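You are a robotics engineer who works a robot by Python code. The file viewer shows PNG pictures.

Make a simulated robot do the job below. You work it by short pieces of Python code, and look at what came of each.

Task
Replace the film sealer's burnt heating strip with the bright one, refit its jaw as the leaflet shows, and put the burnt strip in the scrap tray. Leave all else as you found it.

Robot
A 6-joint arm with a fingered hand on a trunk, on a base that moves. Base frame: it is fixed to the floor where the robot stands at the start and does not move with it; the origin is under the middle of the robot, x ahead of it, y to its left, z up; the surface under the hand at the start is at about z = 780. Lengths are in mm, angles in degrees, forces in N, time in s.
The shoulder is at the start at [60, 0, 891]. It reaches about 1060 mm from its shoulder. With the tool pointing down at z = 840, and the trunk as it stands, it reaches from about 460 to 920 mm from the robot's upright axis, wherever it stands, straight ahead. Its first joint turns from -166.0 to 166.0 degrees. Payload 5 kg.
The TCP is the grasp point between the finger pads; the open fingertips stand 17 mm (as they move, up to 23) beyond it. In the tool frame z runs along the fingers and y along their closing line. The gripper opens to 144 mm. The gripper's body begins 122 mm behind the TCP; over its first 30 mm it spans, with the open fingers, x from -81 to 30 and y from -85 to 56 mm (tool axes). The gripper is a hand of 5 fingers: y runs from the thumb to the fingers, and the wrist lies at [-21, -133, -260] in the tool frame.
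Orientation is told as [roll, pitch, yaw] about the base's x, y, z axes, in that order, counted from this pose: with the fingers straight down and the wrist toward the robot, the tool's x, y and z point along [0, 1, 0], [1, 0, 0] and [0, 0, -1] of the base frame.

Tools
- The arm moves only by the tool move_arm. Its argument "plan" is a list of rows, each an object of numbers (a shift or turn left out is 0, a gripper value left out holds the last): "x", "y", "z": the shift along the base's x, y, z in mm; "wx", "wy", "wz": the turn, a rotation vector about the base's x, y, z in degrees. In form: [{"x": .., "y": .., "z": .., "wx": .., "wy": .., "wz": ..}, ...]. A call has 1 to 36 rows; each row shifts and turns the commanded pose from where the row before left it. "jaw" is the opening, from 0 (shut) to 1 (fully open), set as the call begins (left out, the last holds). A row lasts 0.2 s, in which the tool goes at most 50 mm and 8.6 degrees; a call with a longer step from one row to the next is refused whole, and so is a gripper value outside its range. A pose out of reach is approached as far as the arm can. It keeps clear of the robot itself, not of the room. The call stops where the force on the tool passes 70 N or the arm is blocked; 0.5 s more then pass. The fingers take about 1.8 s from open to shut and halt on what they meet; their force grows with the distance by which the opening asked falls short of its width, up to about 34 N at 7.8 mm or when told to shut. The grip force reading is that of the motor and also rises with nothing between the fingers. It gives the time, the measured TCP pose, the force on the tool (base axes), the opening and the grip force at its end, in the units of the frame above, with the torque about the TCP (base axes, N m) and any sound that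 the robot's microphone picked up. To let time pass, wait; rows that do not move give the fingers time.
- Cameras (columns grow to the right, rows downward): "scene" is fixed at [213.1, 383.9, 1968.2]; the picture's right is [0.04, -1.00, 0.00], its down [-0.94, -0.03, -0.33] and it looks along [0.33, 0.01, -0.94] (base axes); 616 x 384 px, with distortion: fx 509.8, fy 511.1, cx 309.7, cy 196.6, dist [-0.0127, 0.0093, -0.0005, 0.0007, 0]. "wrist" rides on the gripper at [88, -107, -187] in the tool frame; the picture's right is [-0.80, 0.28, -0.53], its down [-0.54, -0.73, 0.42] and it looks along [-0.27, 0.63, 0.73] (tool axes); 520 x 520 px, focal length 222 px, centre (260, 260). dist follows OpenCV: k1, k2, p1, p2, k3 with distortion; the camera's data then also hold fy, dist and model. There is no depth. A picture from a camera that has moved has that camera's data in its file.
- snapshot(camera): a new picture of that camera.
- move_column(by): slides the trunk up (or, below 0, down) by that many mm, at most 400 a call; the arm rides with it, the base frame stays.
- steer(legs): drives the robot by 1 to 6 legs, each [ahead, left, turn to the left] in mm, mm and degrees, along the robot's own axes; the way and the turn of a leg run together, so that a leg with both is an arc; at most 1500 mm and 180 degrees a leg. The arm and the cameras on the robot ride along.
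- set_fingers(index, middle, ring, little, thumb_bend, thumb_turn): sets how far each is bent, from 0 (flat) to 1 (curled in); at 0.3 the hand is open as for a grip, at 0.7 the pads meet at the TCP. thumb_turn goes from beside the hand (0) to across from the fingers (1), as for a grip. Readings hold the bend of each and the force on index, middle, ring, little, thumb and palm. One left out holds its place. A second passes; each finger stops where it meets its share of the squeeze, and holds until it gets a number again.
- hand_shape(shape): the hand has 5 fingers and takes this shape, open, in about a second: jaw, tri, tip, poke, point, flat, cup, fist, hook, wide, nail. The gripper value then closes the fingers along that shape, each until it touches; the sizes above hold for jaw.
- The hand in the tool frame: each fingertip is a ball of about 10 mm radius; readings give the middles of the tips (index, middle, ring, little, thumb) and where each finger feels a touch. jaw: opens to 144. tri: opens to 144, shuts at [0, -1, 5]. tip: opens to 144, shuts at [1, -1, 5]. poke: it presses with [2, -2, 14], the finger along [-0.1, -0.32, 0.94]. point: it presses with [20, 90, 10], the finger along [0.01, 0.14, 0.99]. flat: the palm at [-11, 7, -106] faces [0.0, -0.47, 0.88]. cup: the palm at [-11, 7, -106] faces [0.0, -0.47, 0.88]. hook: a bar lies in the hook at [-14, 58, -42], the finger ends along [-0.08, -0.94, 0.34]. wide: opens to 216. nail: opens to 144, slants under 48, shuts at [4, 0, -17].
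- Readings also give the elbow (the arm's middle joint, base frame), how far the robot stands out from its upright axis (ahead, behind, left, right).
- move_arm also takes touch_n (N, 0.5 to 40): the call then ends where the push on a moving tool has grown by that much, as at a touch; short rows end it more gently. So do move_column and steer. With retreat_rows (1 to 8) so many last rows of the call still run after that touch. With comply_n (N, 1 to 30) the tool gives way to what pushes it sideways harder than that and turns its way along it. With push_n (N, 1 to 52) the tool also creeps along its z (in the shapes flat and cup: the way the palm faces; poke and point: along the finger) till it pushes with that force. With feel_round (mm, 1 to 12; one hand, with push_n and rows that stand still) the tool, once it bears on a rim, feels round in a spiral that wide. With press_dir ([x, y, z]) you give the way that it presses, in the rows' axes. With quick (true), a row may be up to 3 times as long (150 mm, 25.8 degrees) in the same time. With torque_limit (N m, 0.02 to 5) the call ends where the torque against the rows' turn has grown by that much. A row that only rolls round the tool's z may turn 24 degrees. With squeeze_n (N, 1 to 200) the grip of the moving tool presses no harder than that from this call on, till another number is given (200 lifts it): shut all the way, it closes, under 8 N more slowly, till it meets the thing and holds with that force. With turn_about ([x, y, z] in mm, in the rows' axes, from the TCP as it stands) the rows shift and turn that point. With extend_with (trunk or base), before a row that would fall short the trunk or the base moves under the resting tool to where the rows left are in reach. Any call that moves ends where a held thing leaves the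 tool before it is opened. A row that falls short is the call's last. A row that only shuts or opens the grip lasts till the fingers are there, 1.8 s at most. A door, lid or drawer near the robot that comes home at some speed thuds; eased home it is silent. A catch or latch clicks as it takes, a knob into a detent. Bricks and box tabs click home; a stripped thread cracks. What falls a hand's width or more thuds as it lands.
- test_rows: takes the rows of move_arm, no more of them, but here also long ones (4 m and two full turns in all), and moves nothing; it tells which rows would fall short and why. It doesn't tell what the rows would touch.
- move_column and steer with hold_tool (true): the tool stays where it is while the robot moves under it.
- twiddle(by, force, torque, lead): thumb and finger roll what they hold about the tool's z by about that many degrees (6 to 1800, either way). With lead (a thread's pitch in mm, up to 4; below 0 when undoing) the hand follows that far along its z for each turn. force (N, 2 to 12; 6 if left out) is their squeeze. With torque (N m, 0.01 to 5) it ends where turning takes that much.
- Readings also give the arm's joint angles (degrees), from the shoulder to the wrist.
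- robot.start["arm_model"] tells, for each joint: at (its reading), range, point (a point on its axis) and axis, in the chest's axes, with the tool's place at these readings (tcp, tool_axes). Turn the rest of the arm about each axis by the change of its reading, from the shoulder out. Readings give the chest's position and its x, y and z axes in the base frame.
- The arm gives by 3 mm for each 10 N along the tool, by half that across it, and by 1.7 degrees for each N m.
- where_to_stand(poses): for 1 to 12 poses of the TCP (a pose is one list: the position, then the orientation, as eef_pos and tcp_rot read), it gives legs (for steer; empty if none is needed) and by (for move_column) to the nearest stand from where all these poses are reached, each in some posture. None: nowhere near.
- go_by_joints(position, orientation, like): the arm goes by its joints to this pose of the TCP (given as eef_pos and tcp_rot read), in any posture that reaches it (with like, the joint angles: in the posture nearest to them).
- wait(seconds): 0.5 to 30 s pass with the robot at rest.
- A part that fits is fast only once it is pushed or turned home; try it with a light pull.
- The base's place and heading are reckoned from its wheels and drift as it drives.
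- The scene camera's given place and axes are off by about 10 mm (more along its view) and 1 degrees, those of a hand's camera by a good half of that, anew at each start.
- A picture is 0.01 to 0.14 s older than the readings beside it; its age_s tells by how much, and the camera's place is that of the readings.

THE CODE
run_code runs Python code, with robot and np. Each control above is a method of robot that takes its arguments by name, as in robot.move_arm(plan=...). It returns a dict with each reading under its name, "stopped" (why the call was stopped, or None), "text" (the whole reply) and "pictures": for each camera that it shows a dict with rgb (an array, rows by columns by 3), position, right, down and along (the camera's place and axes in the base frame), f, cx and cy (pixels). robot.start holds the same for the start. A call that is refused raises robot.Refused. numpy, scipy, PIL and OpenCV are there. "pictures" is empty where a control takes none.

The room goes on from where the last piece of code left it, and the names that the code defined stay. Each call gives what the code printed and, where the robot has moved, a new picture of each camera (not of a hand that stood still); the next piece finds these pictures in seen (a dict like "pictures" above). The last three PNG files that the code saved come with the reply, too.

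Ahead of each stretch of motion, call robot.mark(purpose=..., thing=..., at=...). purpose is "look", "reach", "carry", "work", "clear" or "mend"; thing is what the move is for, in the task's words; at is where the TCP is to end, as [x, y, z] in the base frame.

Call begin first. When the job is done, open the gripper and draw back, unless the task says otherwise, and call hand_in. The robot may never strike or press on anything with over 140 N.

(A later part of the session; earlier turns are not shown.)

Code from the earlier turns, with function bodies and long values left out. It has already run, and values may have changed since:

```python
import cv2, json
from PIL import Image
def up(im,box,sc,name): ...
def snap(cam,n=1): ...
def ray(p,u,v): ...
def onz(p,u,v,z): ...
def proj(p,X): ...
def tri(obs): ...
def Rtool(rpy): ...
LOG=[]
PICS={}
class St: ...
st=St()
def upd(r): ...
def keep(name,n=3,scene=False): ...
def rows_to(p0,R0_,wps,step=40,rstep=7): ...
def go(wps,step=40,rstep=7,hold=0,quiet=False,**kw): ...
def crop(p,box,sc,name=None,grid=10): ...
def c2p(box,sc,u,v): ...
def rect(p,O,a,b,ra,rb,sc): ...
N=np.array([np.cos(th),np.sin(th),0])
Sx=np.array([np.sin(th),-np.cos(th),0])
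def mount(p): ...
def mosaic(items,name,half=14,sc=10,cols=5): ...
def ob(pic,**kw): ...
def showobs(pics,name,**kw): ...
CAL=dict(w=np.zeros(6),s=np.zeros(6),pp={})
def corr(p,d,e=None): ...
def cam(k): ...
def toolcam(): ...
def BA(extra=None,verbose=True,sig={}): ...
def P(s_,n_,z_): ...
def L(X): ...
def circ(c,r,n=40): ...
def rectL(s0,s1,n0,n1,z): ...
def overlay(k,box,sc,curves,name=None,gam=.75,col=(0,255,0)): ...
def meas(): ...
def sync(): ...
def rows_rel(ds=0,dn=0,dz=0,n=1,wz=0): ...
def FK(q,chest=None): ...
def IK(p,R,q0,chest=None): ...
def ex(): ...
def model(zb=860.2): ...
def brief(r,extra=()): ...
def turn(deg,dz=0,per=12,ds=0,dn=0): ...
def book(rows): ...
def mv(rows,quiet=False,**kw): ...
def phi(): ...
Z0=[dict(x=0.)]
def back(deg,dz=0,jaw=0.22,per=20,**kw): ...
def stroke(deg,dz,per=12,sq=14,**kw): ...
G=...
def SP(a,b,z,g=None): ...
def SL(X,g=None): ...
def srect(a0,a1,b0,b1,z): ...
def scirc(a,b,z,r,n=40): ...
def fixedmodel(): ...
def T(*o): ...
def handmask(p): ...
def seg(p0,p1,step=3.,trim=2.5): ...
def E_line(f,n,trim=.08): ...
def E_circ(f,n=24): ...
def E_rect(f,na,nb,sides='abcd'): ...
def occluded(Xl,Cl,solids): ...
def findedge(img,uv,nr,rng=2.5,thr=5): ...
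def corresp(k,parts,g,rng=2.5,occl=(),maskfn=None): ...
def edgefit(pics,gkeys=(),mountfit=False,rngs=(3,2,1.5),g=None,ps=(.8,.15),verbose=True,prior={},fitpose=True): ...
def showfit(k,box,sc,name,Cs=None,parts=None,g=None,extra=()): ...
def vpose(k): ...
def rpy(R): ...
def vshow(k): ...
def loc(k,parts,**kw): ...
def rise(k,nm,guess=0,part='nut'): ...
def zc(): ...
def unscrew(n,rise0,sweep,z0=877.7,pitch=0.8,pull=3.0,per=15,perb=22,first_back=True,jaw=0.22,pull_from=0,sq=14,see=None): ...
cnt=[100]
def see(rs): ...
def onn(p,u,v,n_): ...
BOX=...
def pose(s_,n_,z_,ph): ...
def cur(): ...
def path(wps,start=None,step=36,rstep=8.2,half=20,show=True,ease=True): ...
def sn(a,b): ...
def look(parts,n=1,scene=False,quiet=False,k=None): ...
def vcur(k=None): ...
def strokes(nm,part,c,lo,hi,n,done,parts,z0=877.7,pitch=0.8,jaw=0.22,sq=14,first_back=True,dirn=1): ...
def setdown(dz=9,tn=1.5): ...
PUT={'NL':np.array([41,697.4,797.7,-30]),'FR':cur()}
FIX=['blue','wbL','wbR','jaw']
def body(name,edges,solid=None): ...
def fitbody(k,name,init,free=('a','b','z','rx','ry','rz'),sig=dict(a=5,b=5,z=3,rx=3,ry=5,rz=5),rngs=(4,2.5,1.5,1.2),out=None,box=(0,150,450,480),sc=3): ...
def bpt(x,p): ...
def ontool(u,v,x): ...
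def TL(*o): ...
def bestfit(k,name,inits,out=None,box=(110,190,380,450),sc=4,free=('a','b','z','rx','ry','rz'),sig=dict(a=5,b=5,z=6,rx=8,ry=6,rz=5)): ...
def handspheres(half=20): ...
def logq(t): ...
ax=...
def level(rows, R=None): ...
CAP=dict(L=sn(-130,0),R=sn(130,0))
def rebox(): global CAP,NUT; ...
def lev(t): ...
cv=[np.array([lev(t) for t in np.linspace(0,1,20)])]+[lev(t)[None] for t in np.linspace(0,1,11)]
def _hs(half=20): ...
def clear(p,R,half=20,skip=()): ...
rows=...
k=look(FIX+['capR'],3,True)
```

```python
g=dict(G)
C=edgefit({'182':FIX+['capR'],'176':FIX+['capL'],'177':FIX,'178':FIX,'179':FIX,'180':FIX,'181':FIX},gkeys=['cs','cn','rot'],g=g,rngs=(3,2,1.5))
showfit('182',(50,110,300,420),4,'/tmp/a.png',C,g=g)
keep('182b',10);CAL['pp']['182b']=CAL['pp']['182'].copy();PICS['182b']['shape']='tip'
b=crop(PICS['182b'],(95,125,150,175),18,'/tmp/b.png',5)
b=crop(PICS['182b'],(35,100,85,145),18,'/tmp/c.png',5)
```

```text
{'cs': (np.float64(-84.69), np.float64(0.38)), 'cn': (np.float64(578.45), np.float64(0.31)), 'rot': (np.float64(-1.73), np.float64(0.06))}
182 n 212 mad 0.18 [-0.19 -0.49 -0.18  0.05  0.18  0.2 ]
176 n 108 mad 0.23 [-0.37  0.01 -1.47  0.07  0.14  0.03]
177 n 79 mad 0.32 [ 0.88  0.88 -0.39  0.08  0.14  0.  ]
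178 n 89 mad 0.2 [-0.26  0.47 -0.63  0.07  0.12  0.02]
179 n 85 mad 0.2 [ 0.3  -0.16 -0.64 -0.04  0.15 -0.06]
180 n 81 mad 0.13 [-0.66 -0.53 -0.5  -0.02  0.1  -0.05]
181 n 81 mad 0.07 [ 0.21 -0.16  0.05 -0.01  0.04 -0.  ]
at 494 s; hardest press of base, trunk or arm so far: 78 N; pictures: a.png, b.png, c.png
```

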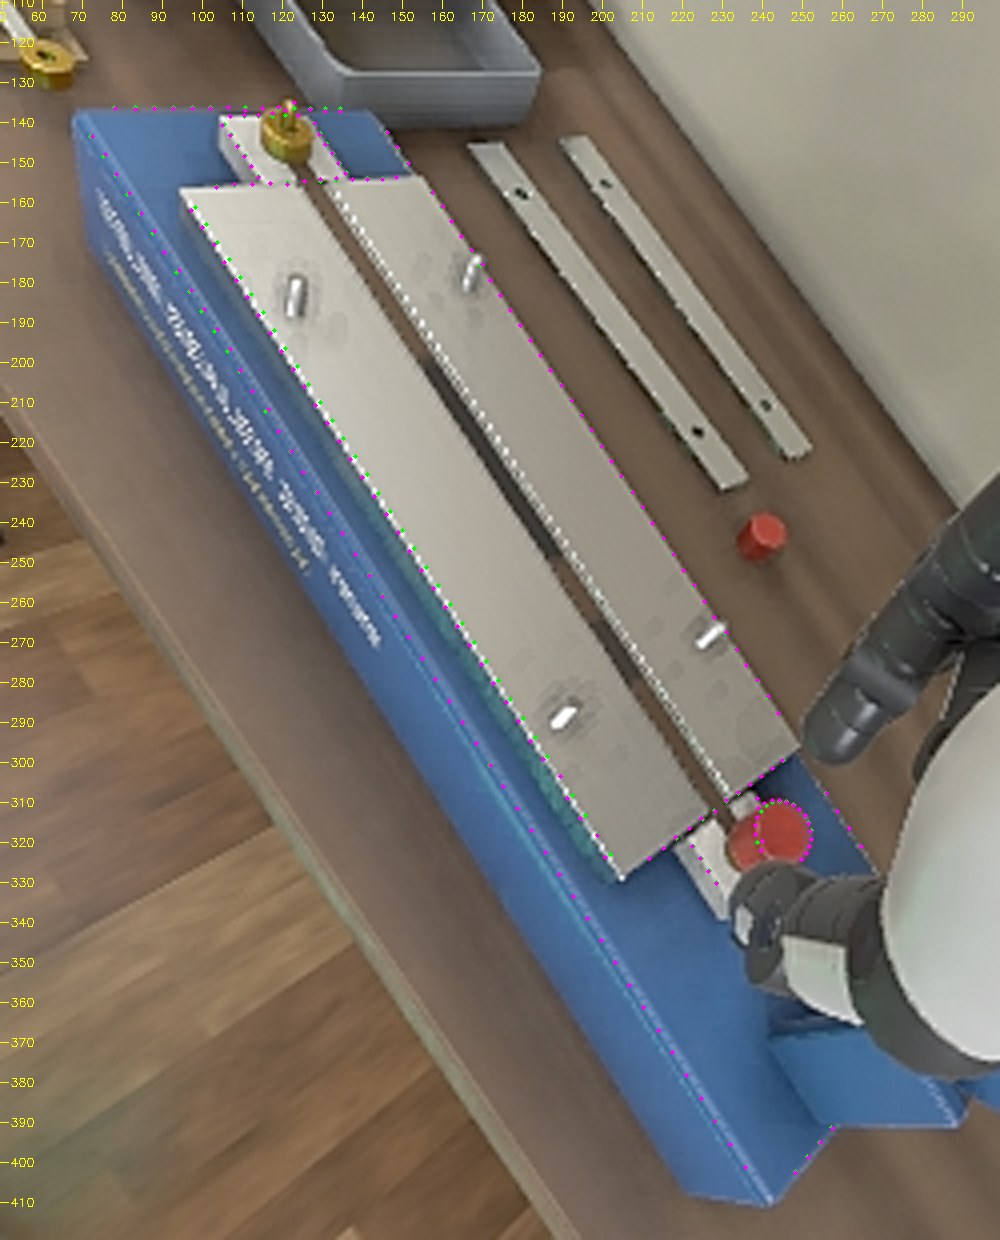

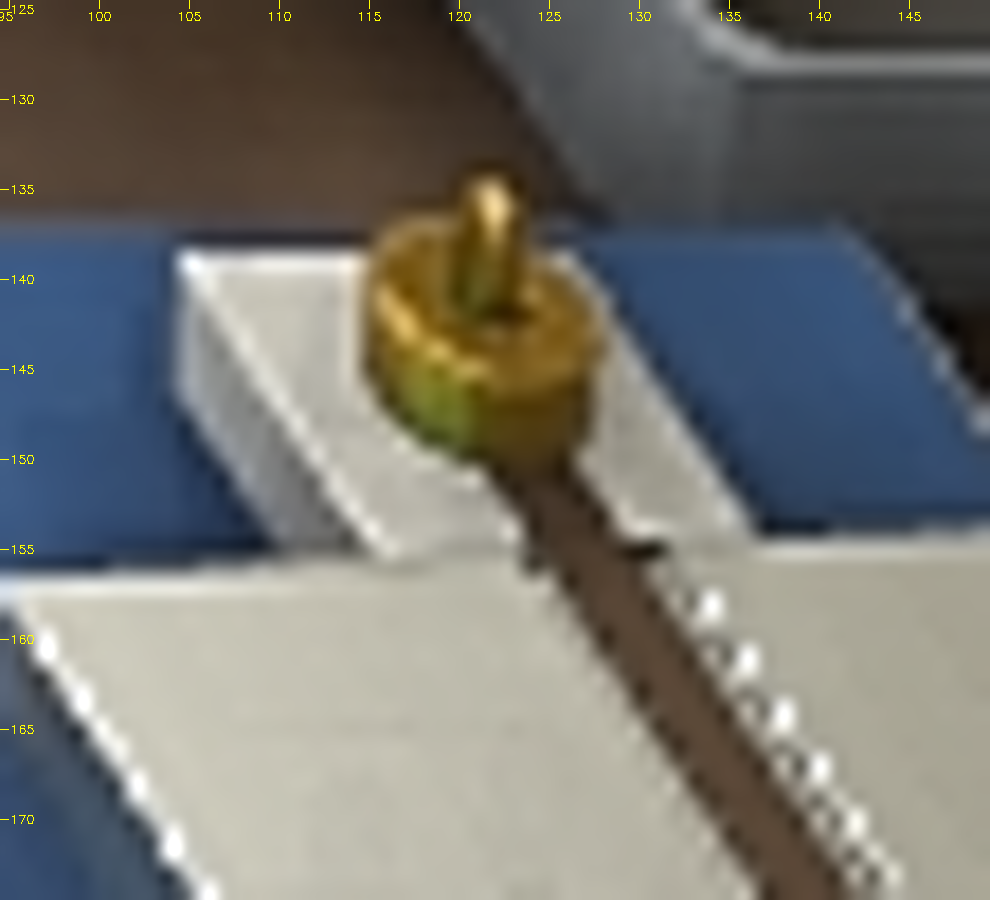

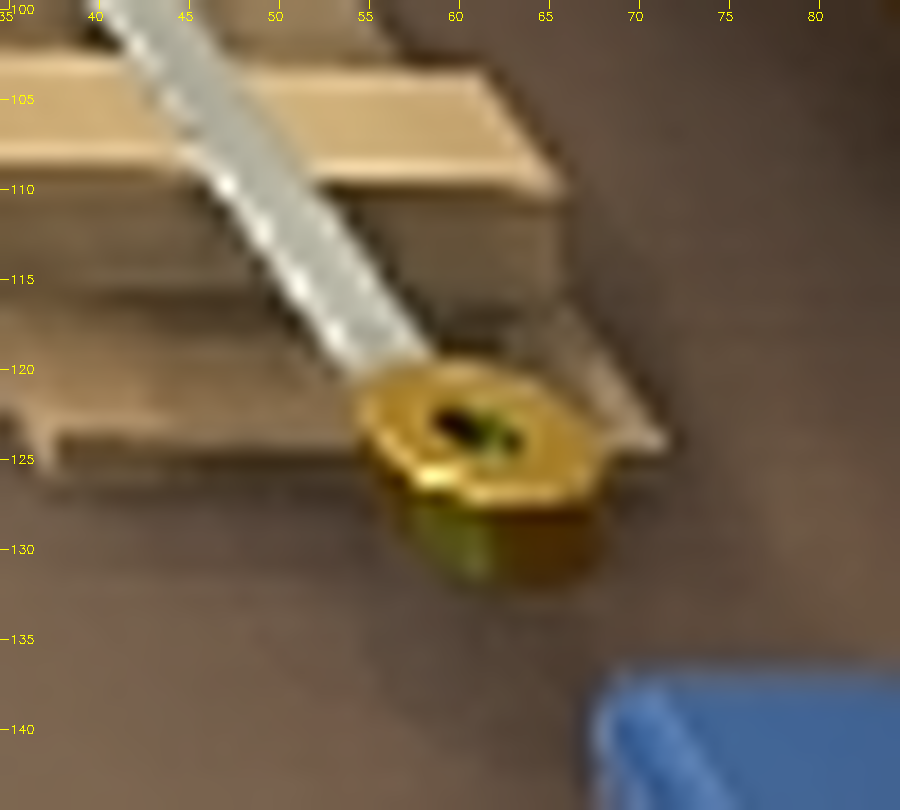

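```python
G.update(cs=g['cs'],cn=g['cn'],rot=g['rot']);rebox();BOX.pop('capL')
v=vcur('182');print(v,CAP['R'])
tgt=np.r_[CAP['R'],875.6]
d=tgt-v[:3]
rows=level(rows_rel(d[0],d[1],-8,1)+rows_rel(0,0,d[2]+8,3),R=vpose('182')[1])
r=mv(rows,touch_n=3)
k=look(FIX+['capR'],2)
print(vcur(),CAP['R'])
Image.fromarray(crop(PICS[k],(200,260,310,380),8)).save('/tmp/a.png')
```

```text
[ 43.33126975 573.3660075  897.39796321  26.93238826] [ 45.45020394 574.51357682]
t 495.0 L [ 46.1 573.4 876.5] rot [-0.7, -0.1, 44.6] F [ 0.3  0.1 -0.2] M [-0.03  0.02  0.04] open 32.0 ff 0.1 0.0 tips [0.1, 25.4, 6.1] [-0.5, -27.1, 4.2]
183 vision [ 1.3098e+02 -8.1000e-01  8.7597e+02] [-0.43  0.04 28.93] read [130.9  -1.1 876.5] [-0.7 -0.1 28.8]
[ 46.20156977 573.68126875 875.96905792  26.9426349 ] [ 45.45020394 574.51357682]
at 495 s; hardest press of base, trunk or arm so far: 78 N; pictures: scene, wrist, a.png
```

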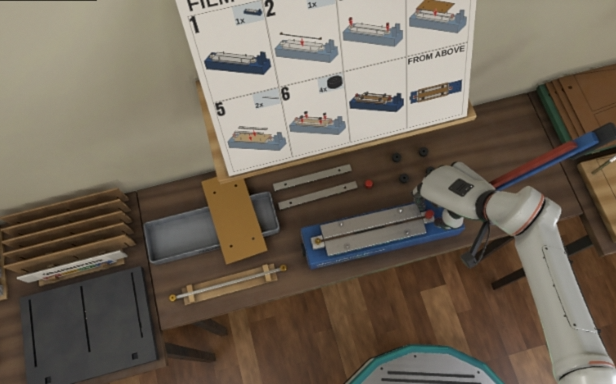

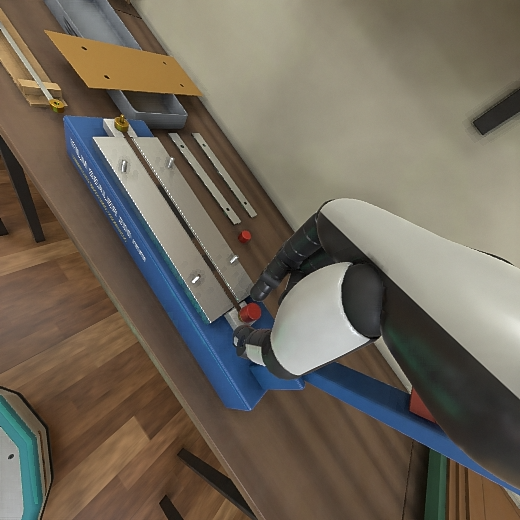

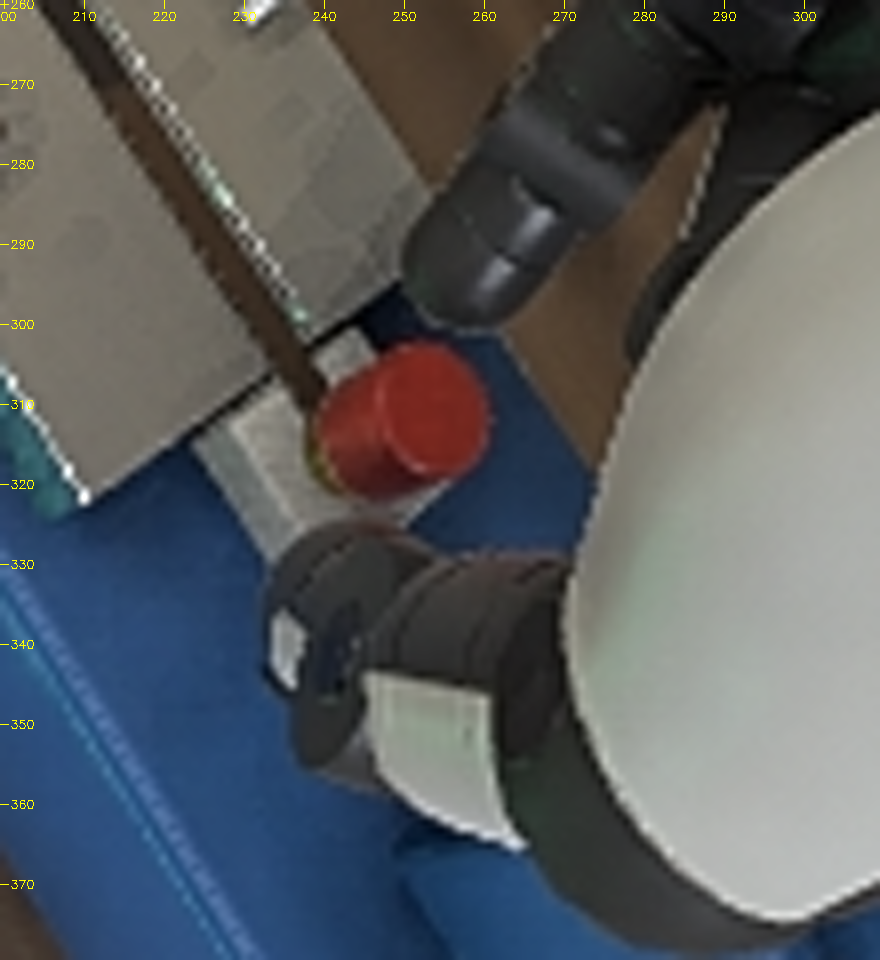

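```python
robot.mark(purpose='work',thing='right red cap',at=P(*CAP['R'],893).round(1).tolist())
r=mv(rows_rel(-0.8,1.3,-0.6,1)+Z0*5,jaw=0,squeeze_n=16)
k=look(FIX,1)
r=mv(rows_rel(0,0,17,7),touch_n=13)
k=look(FIX,2)
Image.fromarray(np.hstack([crop(PICS[str(cnt[0]-1)],(200,260,310,380),6),crop(PICS[k],(200,260,310,380),6)])).save('/tmp/a.png')
```

```text
t 496.6 L [ 44.5 573.  875.1] rot [-0.7, -0.1, 44.6] F [0.2 0.1 0.2] M [ 0.02 -0.01 -0.01] open 15.0 ff 13.6 13.8 tips [1.3, 15.4, 5.0] [0.1, -16.8, 4.1]
   + touch [[1.2, 9.5, 5.0], None, None, None, [0.8, -9.5, 3.7]]
184 vision [128.7    1.41 873.96] [-0.46  0.09 28.9 ] read [129.3  -1.5 875.1] [-0.7 -0.1 28.8]
t 498.3 L [ 45.3 575.  892. ] rot [-0.7, -0.1, 44.6] F [-0.8 -0.3  0.3] M [-0.02 -0.02  0.04] open 13.8 ff 13.9 13.9 tips [1.3, 15.4, 5.0] [0.0, -18.6, 4.0]
   + touch [[0.7, 9.0, 5.0], None, None, None, [0.1, -9.4, 4.3]]
   + heard pop
185 vision [129.95   1.14 893.15] [-0.5  -0.06 28.95] read [1.30e+02 5.00e-01 8.92e+02] [-0.7 -0.1 28.8]
at 498 s; hardest press of base, trunk or arm so far: 78 N; pictures: scene, wrist, a.png
```

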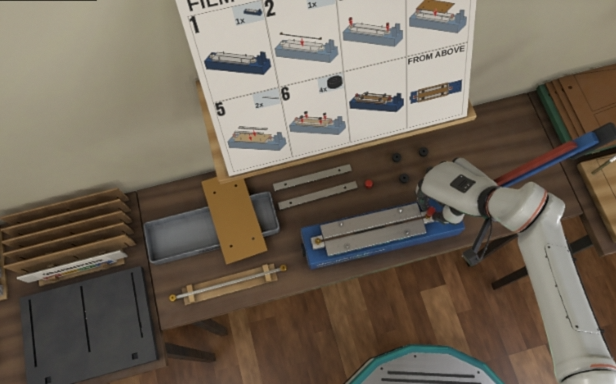

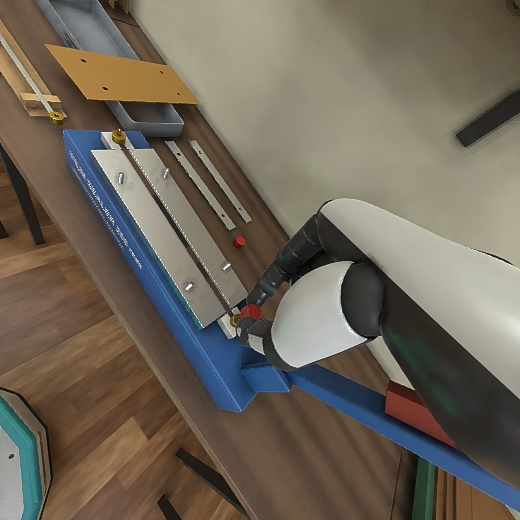

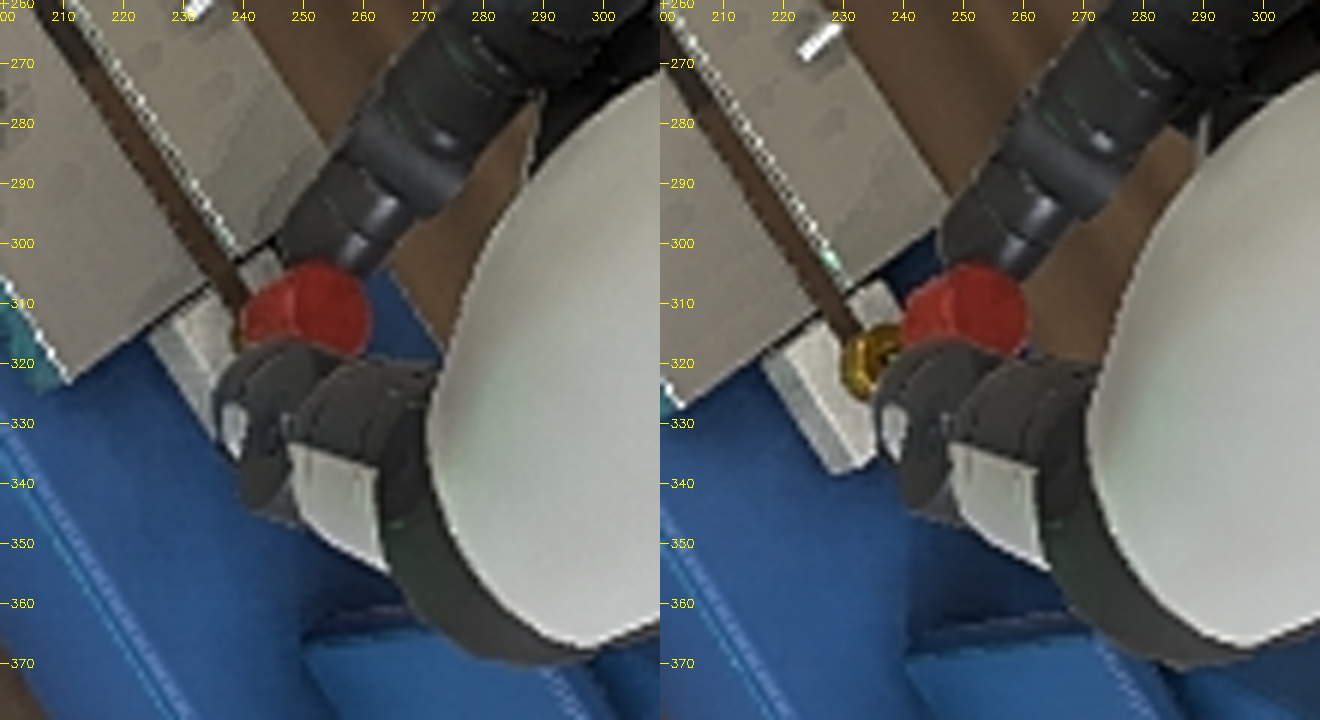

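```python
BOX.pop('capR',None)
BOX['pinL']=(CAP['L'][0]-8,CAP['L'][0]+8,CAP['L'][1]-8,CAP['L'][1]+8,853,871);BOX['pinR']=(CAP['R'][0]-8,CAP['R'][0]+8,CAP['R'][1]-8,CAP['R'][1]+8,853,871)
for q in ('NL','FL','NR','FR'): BOX['p'+q]=(PUT[q][0]-11,PUT[q][0]+11,PUT[q][1]-11,PUT[q][1]+11,780,795)
robot.mark(purpose='carry',thing='right red cap',at=P(-8,703,797).round(1).tolist())
rows=path([(38,588,901,24),(8,650,890,12),(-7,697,836,3),(-8,703,807,2)],half=18)
r=mv(level(rows))
r=mv(rows_rel(0,0,-5,1)+rows_rel(0,0,-8,4),touch_n=1.5)
robot.mark(purpose='clear',thing='right red cap',at=P(-8,703,830).round(1).tolist())
r=mv(Z0*3,jaw=0.15)
k=look(FIX,2)
Image.fromarray(crop(PICS[k],(200,260,310,380),8)).save('/tmp/a.png')
```

```text
7 rows; clearance {'base': 21, 'jaw': 20, 'posts': 12, 'studs': 23, 'table': 10, 'pcapL': 22, 'pinR': 6, 'pNL': 26, 'pFL': 34, 'lever': 8}
t 500.2 L [ -9.4 702.2 805.7] rot [0.2, 0.1, 19.7] F [-0.2  1.  -1.3] M [0.01 0.03 0.  ] open 13.8 ff 13.9 13.9 tips [1.3, 15.4, 5.0] [0.0, -18.6, 4.0]
   + touch [[1.0, 8.9, 5.2], None, None, None, [0.3, -9.2, 3.9]]
t 501.7 L [ -8.5 704.4 798.1] rot [0.2, 0.0, 19.7] F [ 0.2 -0.1  0.8] M [-0.02  0.04  0.01] open 13.6 ff 14.6 13.8 tips [1.0, 15.8, 5.0] [2.3, -17.9, 3.7]
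   STOP stopped in row 5: the force on the tool changed by as much as was asked; the commanded pose now lies on the row's line, as far along as the tool got
   + touch [[0.4, 8.6, 5.5], None, None, None, [1.2, -8.7, 3.9]]
t 503.1 L [ -8.3 704.3 798. ] rot [0.2, 0.0, 19.7] F [ 0.2 -0.   1. ] M [0.04 0.01 0.01] open 24.3 ff 0.8 0.0 tips [1.2, 19.4, 5.2] [2.0, -21.7, 3.1]
   + touch [[4.7, 22.0, 18.6], None, None, None, None]
186 vision [ 72.29 128.25 797.2 ] [ 0.19 -0.01  4.07] read [ 72.5 128.1 798. ] [0.2 0.  3.9]
at 503 s; hardest press of base, trunk or arm so far: 78 N; pictures: scene, wrist, a.png
```

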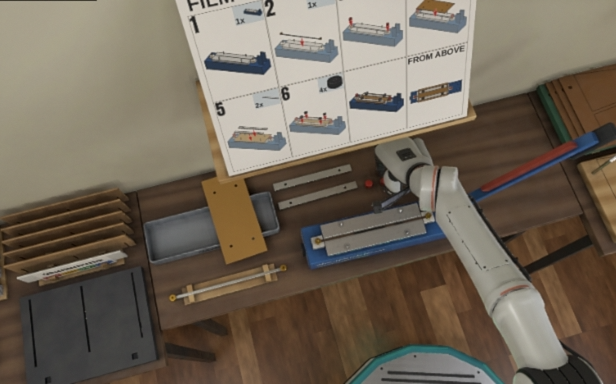

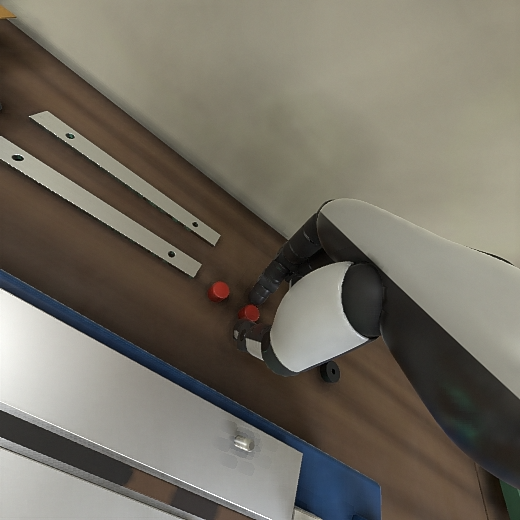

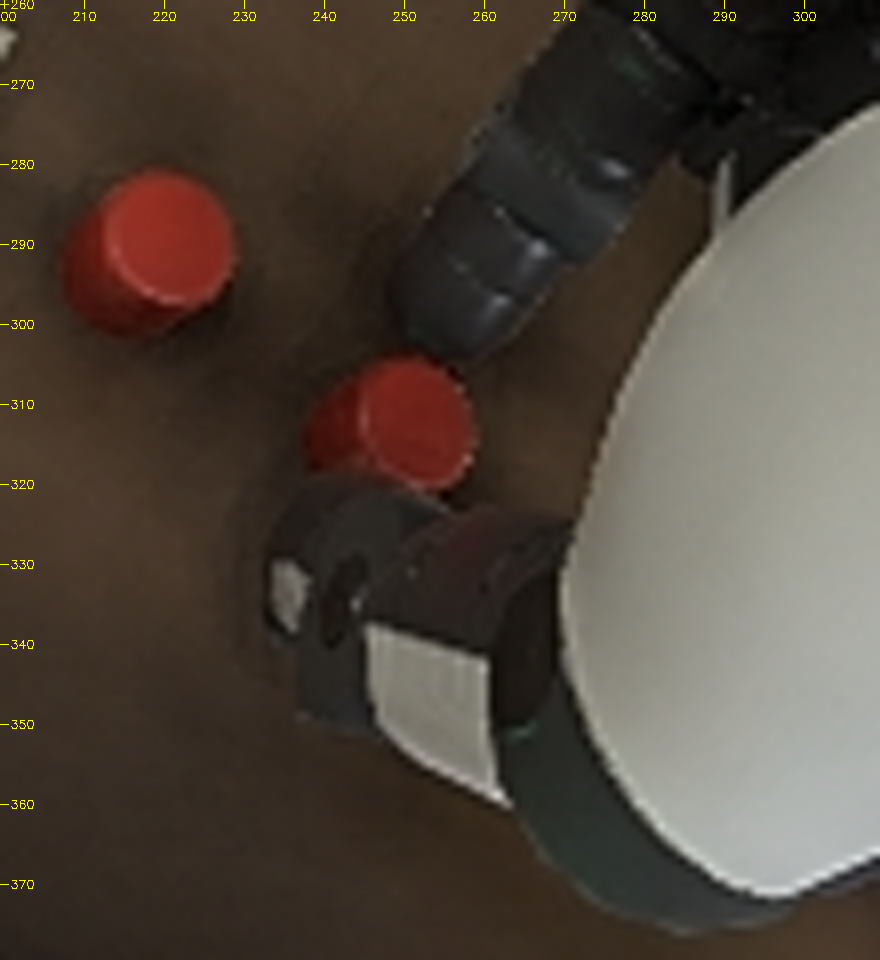

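```python
PUT['capR']=L(onz(cam('186'),251.6,312.4,795))[:2];PUT['capL']=L(onz(cam('186'),220.6,289.3,795))[:2];print(PUT['capL'],PUT['capR'])
keep('186b',12);CAL['pp']['186b']=CAL['pp']['186'].copy();PICS['186b']['shape']='tip'
def rectify(k,a0,a1,b0,b1,z,sc,g=None):
    g=g or G
    aa=np.arange(a0,a1,1/sc);bb=np.arange(b1,b0,-1/sc);A,B=np.meshgrid(aa,bb)
    uv=proj(cam(k),SP(A.ravel(),B.ravel(),np.full(A.size,z),g)).astype(np.float32)
    return cv2.remap(PICS[k]['rgb'],uv[:,0].reshape(A.shape),uv[:,1].reshape(A.shape),cv2.INTER_CUBIC)
import matplotlib; matplotlib.use('Agg'); import matplotlib.pyplot as plt
fig,ax=plt.subplots(6,1,figsize=(12,16))
for x,(kk,a0,a1) in zip(ax,[('186b',35,60),('180',-25,-10),('182b',-100,-50),('183',70,105),('178',-100,-60),('m2',-90,-50)]):
    o=rectify(kk,a0,a1,-12,12,855.3,10).astype(float).mean(1)
    bb=np.arange(12,-12,-.1)
    for c,col in enumerate('rgb'): x.plot(bb,o[:,c],col)
    Cl=SL(cam(kk)['position']);x.set_title(f'{kk} cam {Cl.round()} slope db/dz={Cl[1]/(Cl[2]-855):.2f}');x.set_xticks(range(-12,13));x.grid()
plt.tight_layout();plt.savefig('/tmp/a.png',dpi=75)
crop(PICS['186b'],(0,390,330,520),4,'/tmp/b.png')
```

```text
[-49.33455465 706.36848339] [ -9.27781236 703.7081355 ]
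Traceback (most recent call last):
  File "code104", line 9, in <module>
    import matplotlib; matplotlib.use('Agg'); import matplotlib.pyplot as plt
    ^^^^^^^^^^^^^^^^^
ModuleNotFoundError: No module named 'matplotlib'
at 503 s; hardest press of base, trunk or arm so far: 78 N; pictures: none, as the robot has not moved
```

```python
tiles=[]
for kk,a0,a1 in [('186b',35,60),('186b',85,110),('180',-25,-10),('182b',-100,-50),('183',70,105),('178',-100,-60),('m2',-90,-50)]:
    o=rectify(kk,a0,a1,-12,12,855.3,10).astype(float).mean(1)[::-1]
    t=np.repeat(cv2.resize(o[None],(1200,1),interpolation=cv2.INTER_LINEAR),130,0).astype(np.uint8).copy()
    y=o.mean(1);pts=np.c_[np.arange(len(y))*5,128-y/2].astype(np.int32);cv2.polylines(t,[pts],False,(255,0,0),1)
    for b in range(-12,13): cv2.line(t,(int((b+12)*50),120),(int((b+12)*50),130),(0,255,0),1);cv2.putText(t,str(b),(int((b+12)*50)-6,116),0,.4,(0,255,0),1)
    Cl=SL(cam(kk)['position']);cv2.putText(t,f'{kk} cam {Cl.round()} db/dz={Cl[1]/(Cl[2]-855):.2f}',(5,15),0,.5,(0,0,255),1)
    tiles.append(t)
Image.fromarray(np.vstack(tiles)).save('/tmp/a.png')
crop(PICS['186b'],(0,390,330,520),4,'/tmp/b.png');
```

```text
at 503 s; hardest press of base, trunk or arm so far: 78 N; pictures: a.png, b.png
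```

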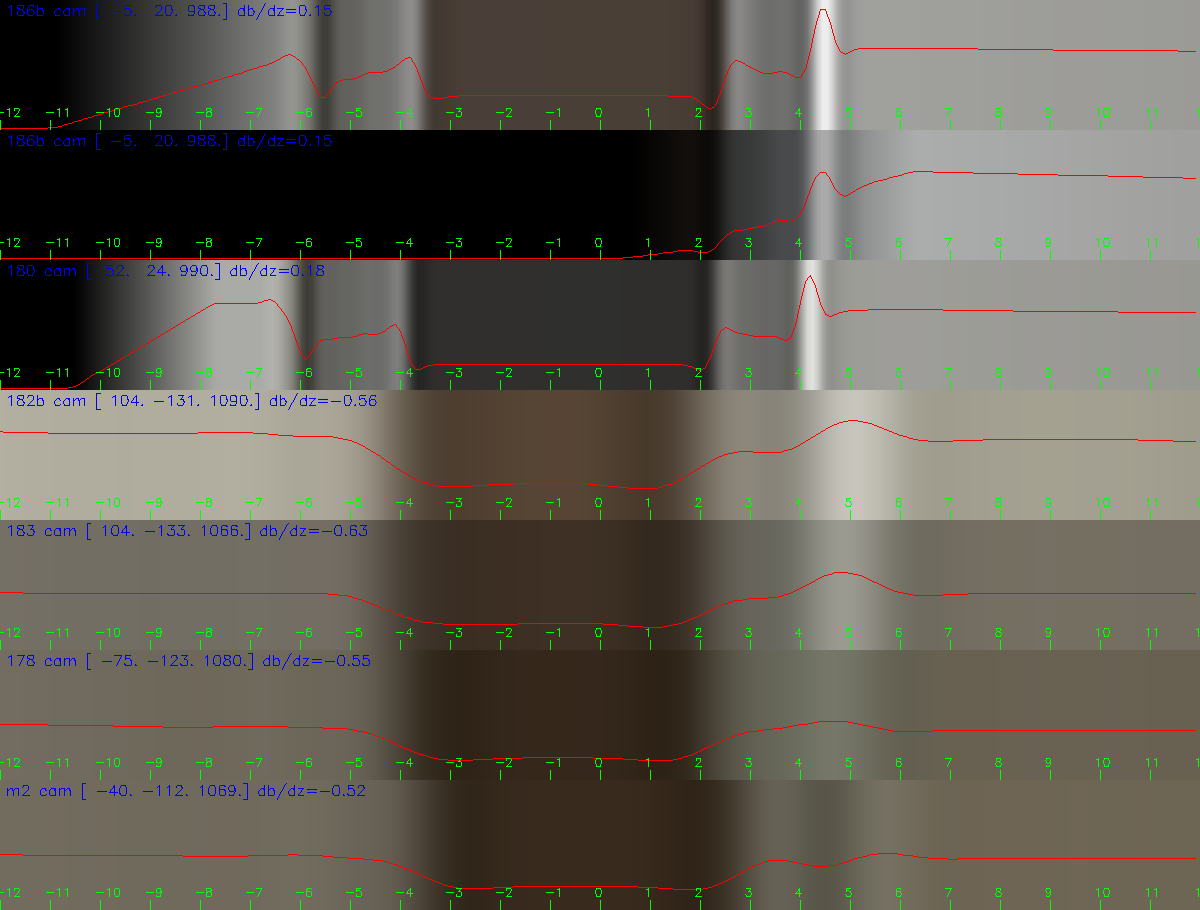

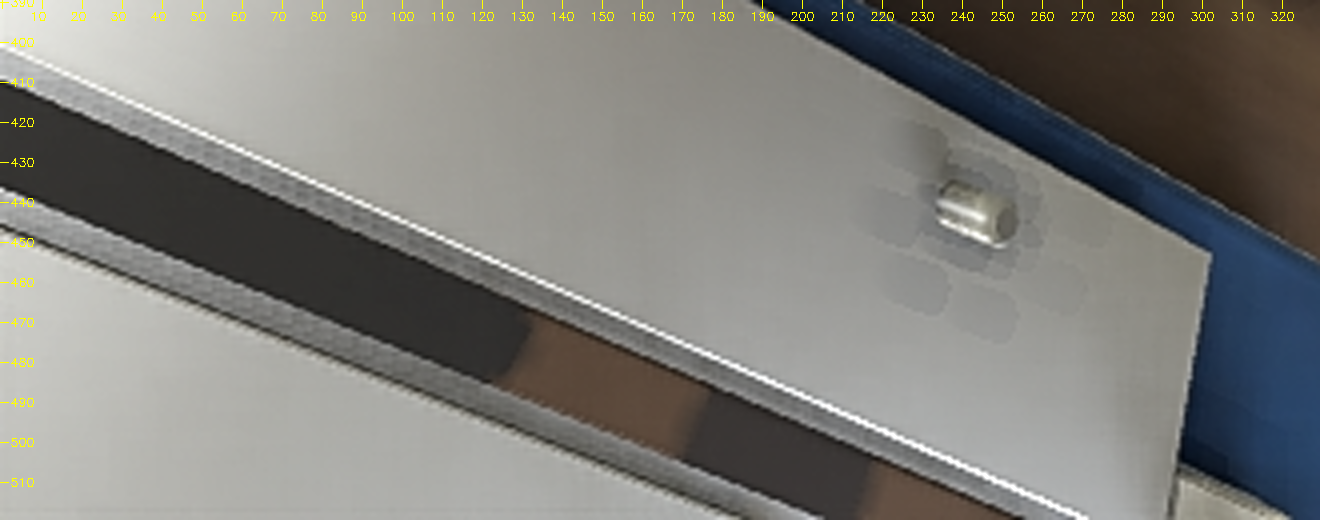

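```python
def rectL(k,s0,s1,n0,n1,z,sc,name=None,grid=20):
    ss=np.arange(s0,s1,1/sc);nn=np.arange(n1,n0,-1/sc);A,B=np.meshgrid(ss,nn)
    X=A.ravel()[:,None]*Sx+B.ravel()[:,None]*N+[0,0,z]
    uv=proj(cam(k),X).astype(np.float32)
    o=cv2.remap(PICS[k]['rgb'],uv[:,0].reshape(A.shape),uv[:,1].reshape(A.shape),cv2.INTER_CUBIC)
    o=(255*(o/255.)**.8).astype(np.uint8)
    for s in range(int(np.ceil(s0/grid))*grid,int(s1),grid):
        x=int((s-s0)*sc);cv2.line(o,(x,0),(x,8),(255,255,0),1);cv2.putText(o,str(s),(x-16,20),0,.4,(255,255,0),1)
    for n in range(int(np.ceil(n0/10))*10,int(n1),10):
        y=int((n1-n)*sc);cv2.line(o,(0,y),(8,y),(255,255,0),1);cv2.putText(o,str(n),(10,y+4),0,.4,(255,255,0),1)
    if name: Image.fromarray(o).save(name)
    return o
Image.fromarray(np.vstack([rectL('176',-630,-230,480,600,780,3.5),rectL('S182',-630,-230,480,600,780,3.5),rectL('176',-630,-230,480,600,798,3.5)])).save('/tmp/a.png')
rectL('S182',-660,380,470,860,780,1.4,'/tmp/b.png',50)
for r_ in LOG:
    if r_['shape']=='nail': print(r_['t'],L(r_['eef_pos']).round(1),r_['opening'],r_['finger forces'][0],r_['finger forces'][4],r_['fingertips'][0],r_['fingertips'][4],r_.get('touch'),L(r_['wrist_force']).round(1))
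```

```text
378.6 [-80.1 604.7 914.1] 143.9 0.0 0.0 [-0.3, 80.8, 4.7] [0.0, -81.9, 3.2] None [-0.5  0.4 -0.1]
380.7 [-83.1 597.8 883.8] 33.2 0.1 0.0 [3.7, 25.1, -16.8] [2.4, -31.3, -18.1] None [ 0.9 -0.3 -0.5]
383.5 [-82.2 600.4 849. ] 29.4 0.6 0.0 [3.7, 25.1, -16.8] [2.0, -26.1, -17.0] [[8.0, 19.0, -6.6], None, None, None, None] [-0.4 -0.1  0.7]
385.6 [-81.6 599.3 849.5] 9.3 8.4 6.1 [4.7, 14.6, -14.7] [2.9, -19.4, -17.8] [[2.3, 7.4, -7.7], None, None, None, [-2.3, -11.1, -6.9]] [0.3 2.  2.6]
386.9 [-81.2 597.9 877.3] 8.4 5.7 5.7 [4.7, 14.6, -14.7] [2.9, -19.4, -17.8] [[-2.0, 6.5, -6.0], None, None, None, [-1.8, -11.6, -7.3]] [-1.3  0.1 -0.5]
388.6 [-81.2 600.7 860.3] 7.7 6.2 5.5 [5.0, 12.6, -14.6] [3.0, -19.0, -16.9] [[-0.8, 7.3, -7.4], None, None, None, [-3.0, -10.5, -6.6]] [-0.2  0.3  1.2]
393.4 [-79.2 599.7 850.8] 9.2 6.5 6.0 [4.8, 13.1, -15.3] [5.1, -19.0, -16.6] [[1.2, 5.6, -7.3], None, None, None, [-1.0, -11.2, -6.4]] [-0.5  0.8  0.3]
395.3 [-86.2 600.5 850.9] 21.8 0.0 0.0 [3.6, 21.0, -15.5] [2.3, -22.2, -18.3] None [-0.3  0.2  0.3]
398.0 [-85.9 600.3 850.9] 10.2 8.1 7.9 [5.3, 14.4, -16.2] [2.5, -18.8, -17.5] [[-2.4, 6.8, -7.5], None, None, None, [-2.0, -11.2, -7.0]] [-0.3 -0.4  3.1]
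399.1 [-85.9 599.4 867.7] 9.2 7.0 6.8 [4.0, 13.7, -14.8] [2.9, -19.1, -17.8] [[-1.9, 7.2, -7.3], None, None, None, [-2.8, -10.4, -6.6]] [ 0.2  0.5 -0.4]
401.7 [-181.   760.1  782.6] 9.1 7.1 7.0 [3.4, 14.8, -13.4] [2.7, -18.2, -18.0] [[-2.6, 8.1, -6.1], None, None, None, [-2.6, -10.7, -7.3]] [-0.3 -0.7 -1. ]
402.9 [-181.2  758.6  776.5] 9.3 7.6 7.6 [3.4, 13.2, -15.6] [2.1, -19.1, -17.0] [[-1.3, 7.7, -7.6], None, None, None, [-2.9, -11.6, -6.3]] [-0.1 -0.9  0.3]
404.4 [-180.9  758.1  776.7] 24.5 0.0 0.0 [2.6, 21.4, -16.4] [3.0, -23.1, -16.3] None [0.5 0.2 0. ]
407.5 [-86.8 548.3 860. ] 24.3 0.0 0.1 [2.6, 21.4, -16.4] [3.0, -23.1, -16.3] None [-0.   0.3 -0.3]
408.0 [-88.2 548.  861.6] 24.3 0.0 0.0 [2.6, 21.4, -16.4] [3.0, -23.1, -16.3] None [-0.2 -0.5  0.2]
409.3 [-84.2 546.8 849.9] 24.3 0.1 0.0 [2.6, 21.4, -16.4] [3.0, -23.1, -16.3] None [-0.5 -0.5 -0.1]
411.4 [-85.2 546.7 849.2] 10.0 7.4 8.2 [5.4, 12.6, -16.3] [3.4, -19.9, -18.5] [[1.0, 6.1, -8.2], None, None, None, [-2.5, -12.2, -7.5]] [-0.4 -0.2  2.1]
412.7 [-85.3 546.5 864.4] 9.9 7.0 6.9 [5.4, 12.6, -16.3] [3.4, -19.9, -18.5] [[0.1, 5.8, -8.3], None, None, None, [-2.8, -12.3, -7.3]] [ 0.3 -0.1 -0.8]
415.8 [-179.   713.7  787.7] 9.8 6.8 6.8 [5.4, 12.6, -16.3] [3.4, -19.9, -18.5] [[-1.2, 5.9, -7.6], None, None, None, [-2.6, -11.4, -6.3]] [ 0.1 -1.5 -0.8]
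417.4 [-179.1  714.   774.7] 9.9 7.7 7.5 [5.4, 12.6, -16.3] [3.4, -19.9, -18.5] [[-1.1, 6.0, -8.1], None, None, None, [-2.0, -11.7, -9.0]] [0.1 1.2 1. ]
418.9 [-179.   714.   774.7] 26.6 0.7 0.1 [2.5, 24.0, -16.1] [2.9, -22.6, -17.6] [[2.5, 36.8, -10.2], None, None, None, None] [-0.7 -0.4  0.1]
421.1 [-83.5 571.  899. ] 24.3 0.1 0.0 [3.6, 23.2, -16.0] [2.9, -22.6, -17.6] None [0.3 0.  0. ]
at 503 s; hardest press of base, trunk or arm so far: 78 N; pictures: a.png, b.png
```

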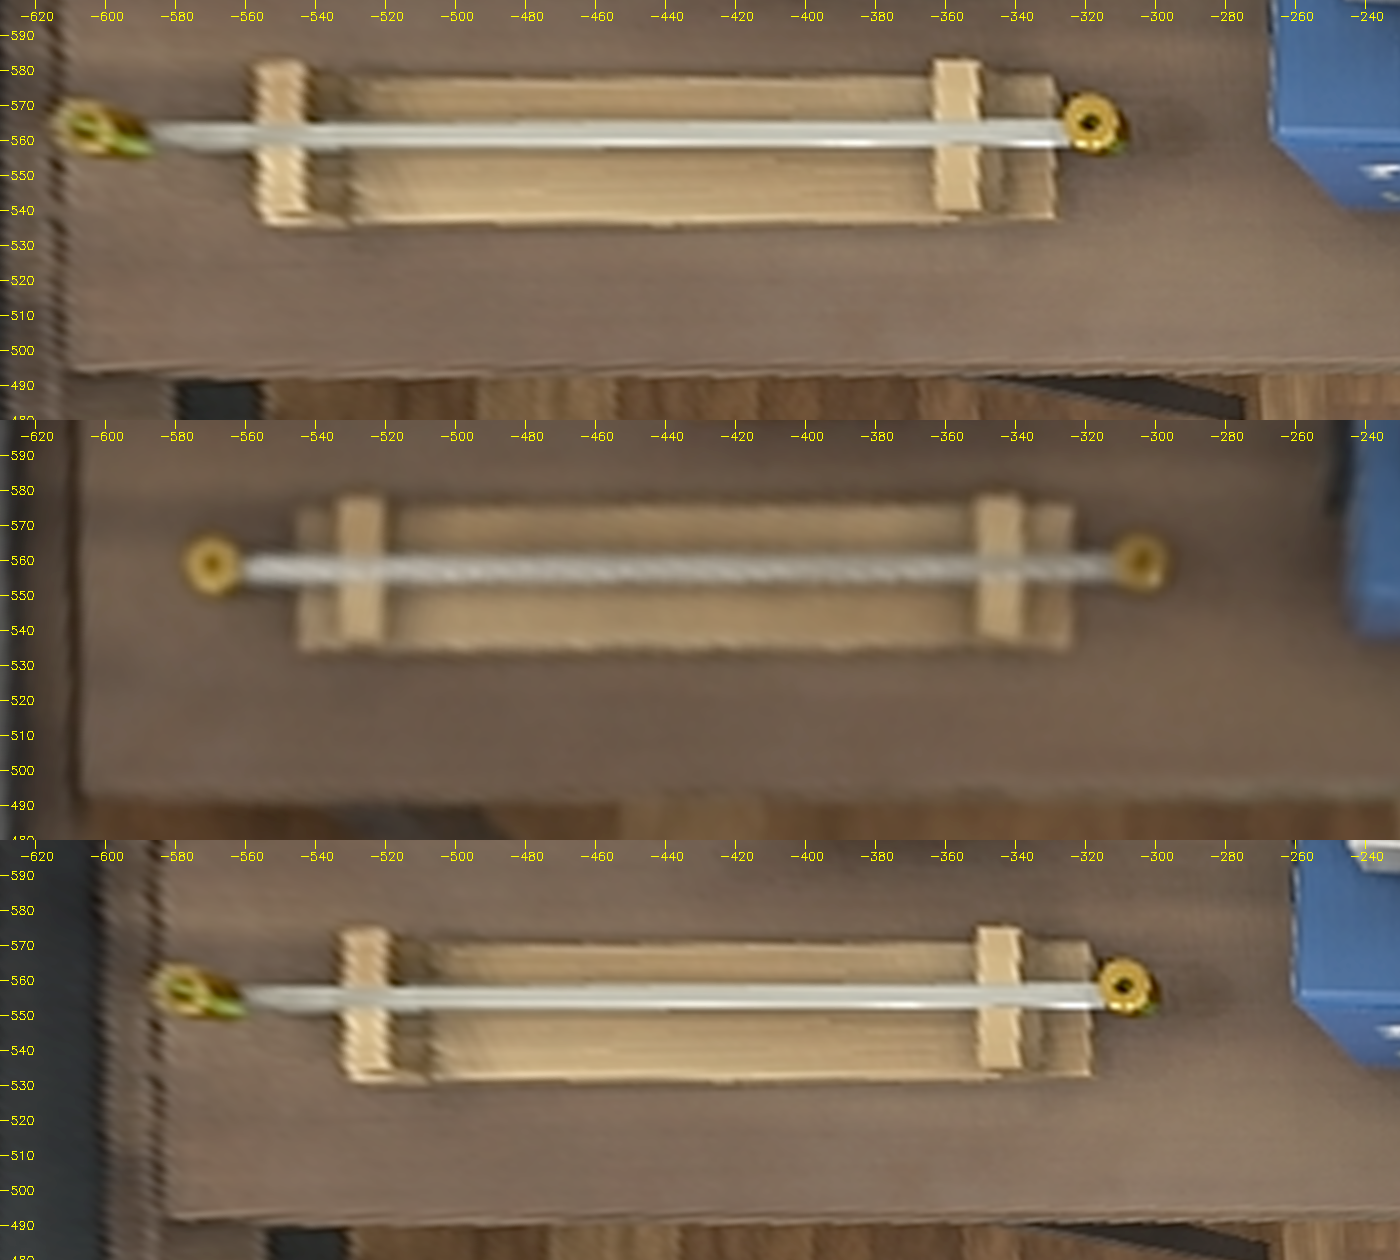

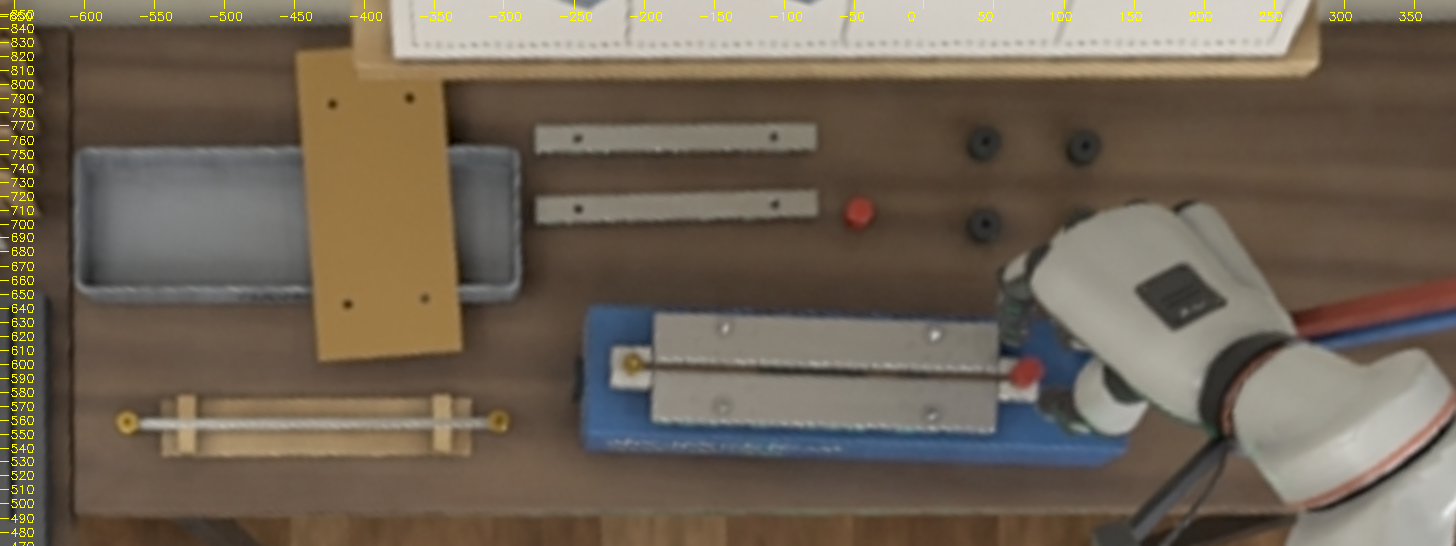

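```python
BOX['pcapR']=(PUT['capR'][0]-9,PUT['capR'][0]+9,PUT['capR'][1]-9,PUT['capR'][1]+9,780,796)
PH0=G['rot']-0.25
tg=sn(-127.7,2.3)
robot.mark(purpose='reach',thing='burnt heating strip',at=P(*tg,849.5).round(1).tolist())
rows=path([(-8.5,704,818,2),(-14,696,860,1),(-40,668,898,0)],half=24)
r=mv(level(rows),jaw=0.19)
r=upd(robot.hand_shape(shape='nail'));brief(r)
rows=path([(-120,620,901,-1),(-195,590,895,PH0),(*tg,878,PH0)],half=20,step=24)
r=mv(rows+Z0,jaw=0.135)
k=look(FIX,3,True)
print(vcur(),tg)
Image.fromarray(crop(PICS[k],(190,250,320,390),8)).save('/tmp/a.png')
```

```text
5 rows; clearance {'base': 12, 'jaw': 13, 'studs': 20, 'table': 1, 'pcapL': 24, 'pNL': 25, 'pFL': 31, 'pcapR': 2}
t 504.6 L [-39.2 667.5 898.3] rot [-0.3, -0.4, 17.9] F [-0.9  0.4  0. ] M [-0.01 -0.03 -0.01] open 27.3 ff 0.0 0.0 tips [0.6, 23.3, 6.7] [0.0, -25.0, 4.4]
t 505.5 L [-39.  667.7 898.2] rot [-0.1, -0.2, 17.9] F [-0.1  0.4 -0.3] M [-0.01  0.    0.01] open 142.7 ff 0.0 0.0 tips [0.9, 81.0, 4.0] [-0.5, -82.4, 3.5]
10 rows; clearance {'jaw': 28, 'studs': 39, 'pinL': 17}
t 508.1 L [-213.6  583.9  878.1] rot [-0.1, -0.2, 15.9] F [-0.1 -0.9 -0.4] M [0.02 0.02 0.01] open 21.2 ff 0.0 0.0 tips [4.0, 19.3, -15.5] [2.8, -22.9, -17.5]
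187 vision [-128.41    2.81  877.03] [-0.09 -0.22  0.2 ] read [-129.     1.5  878.1] [-0.1 -0.2  0.1]
[-212.96047459  585.14484601  877.02770844   -1.78346316] [-212.26204536  584.61786102]
at 508 s; hardest press of base, trunk or arm so far: 78 N; pictures: scene, wrist, a.png
```

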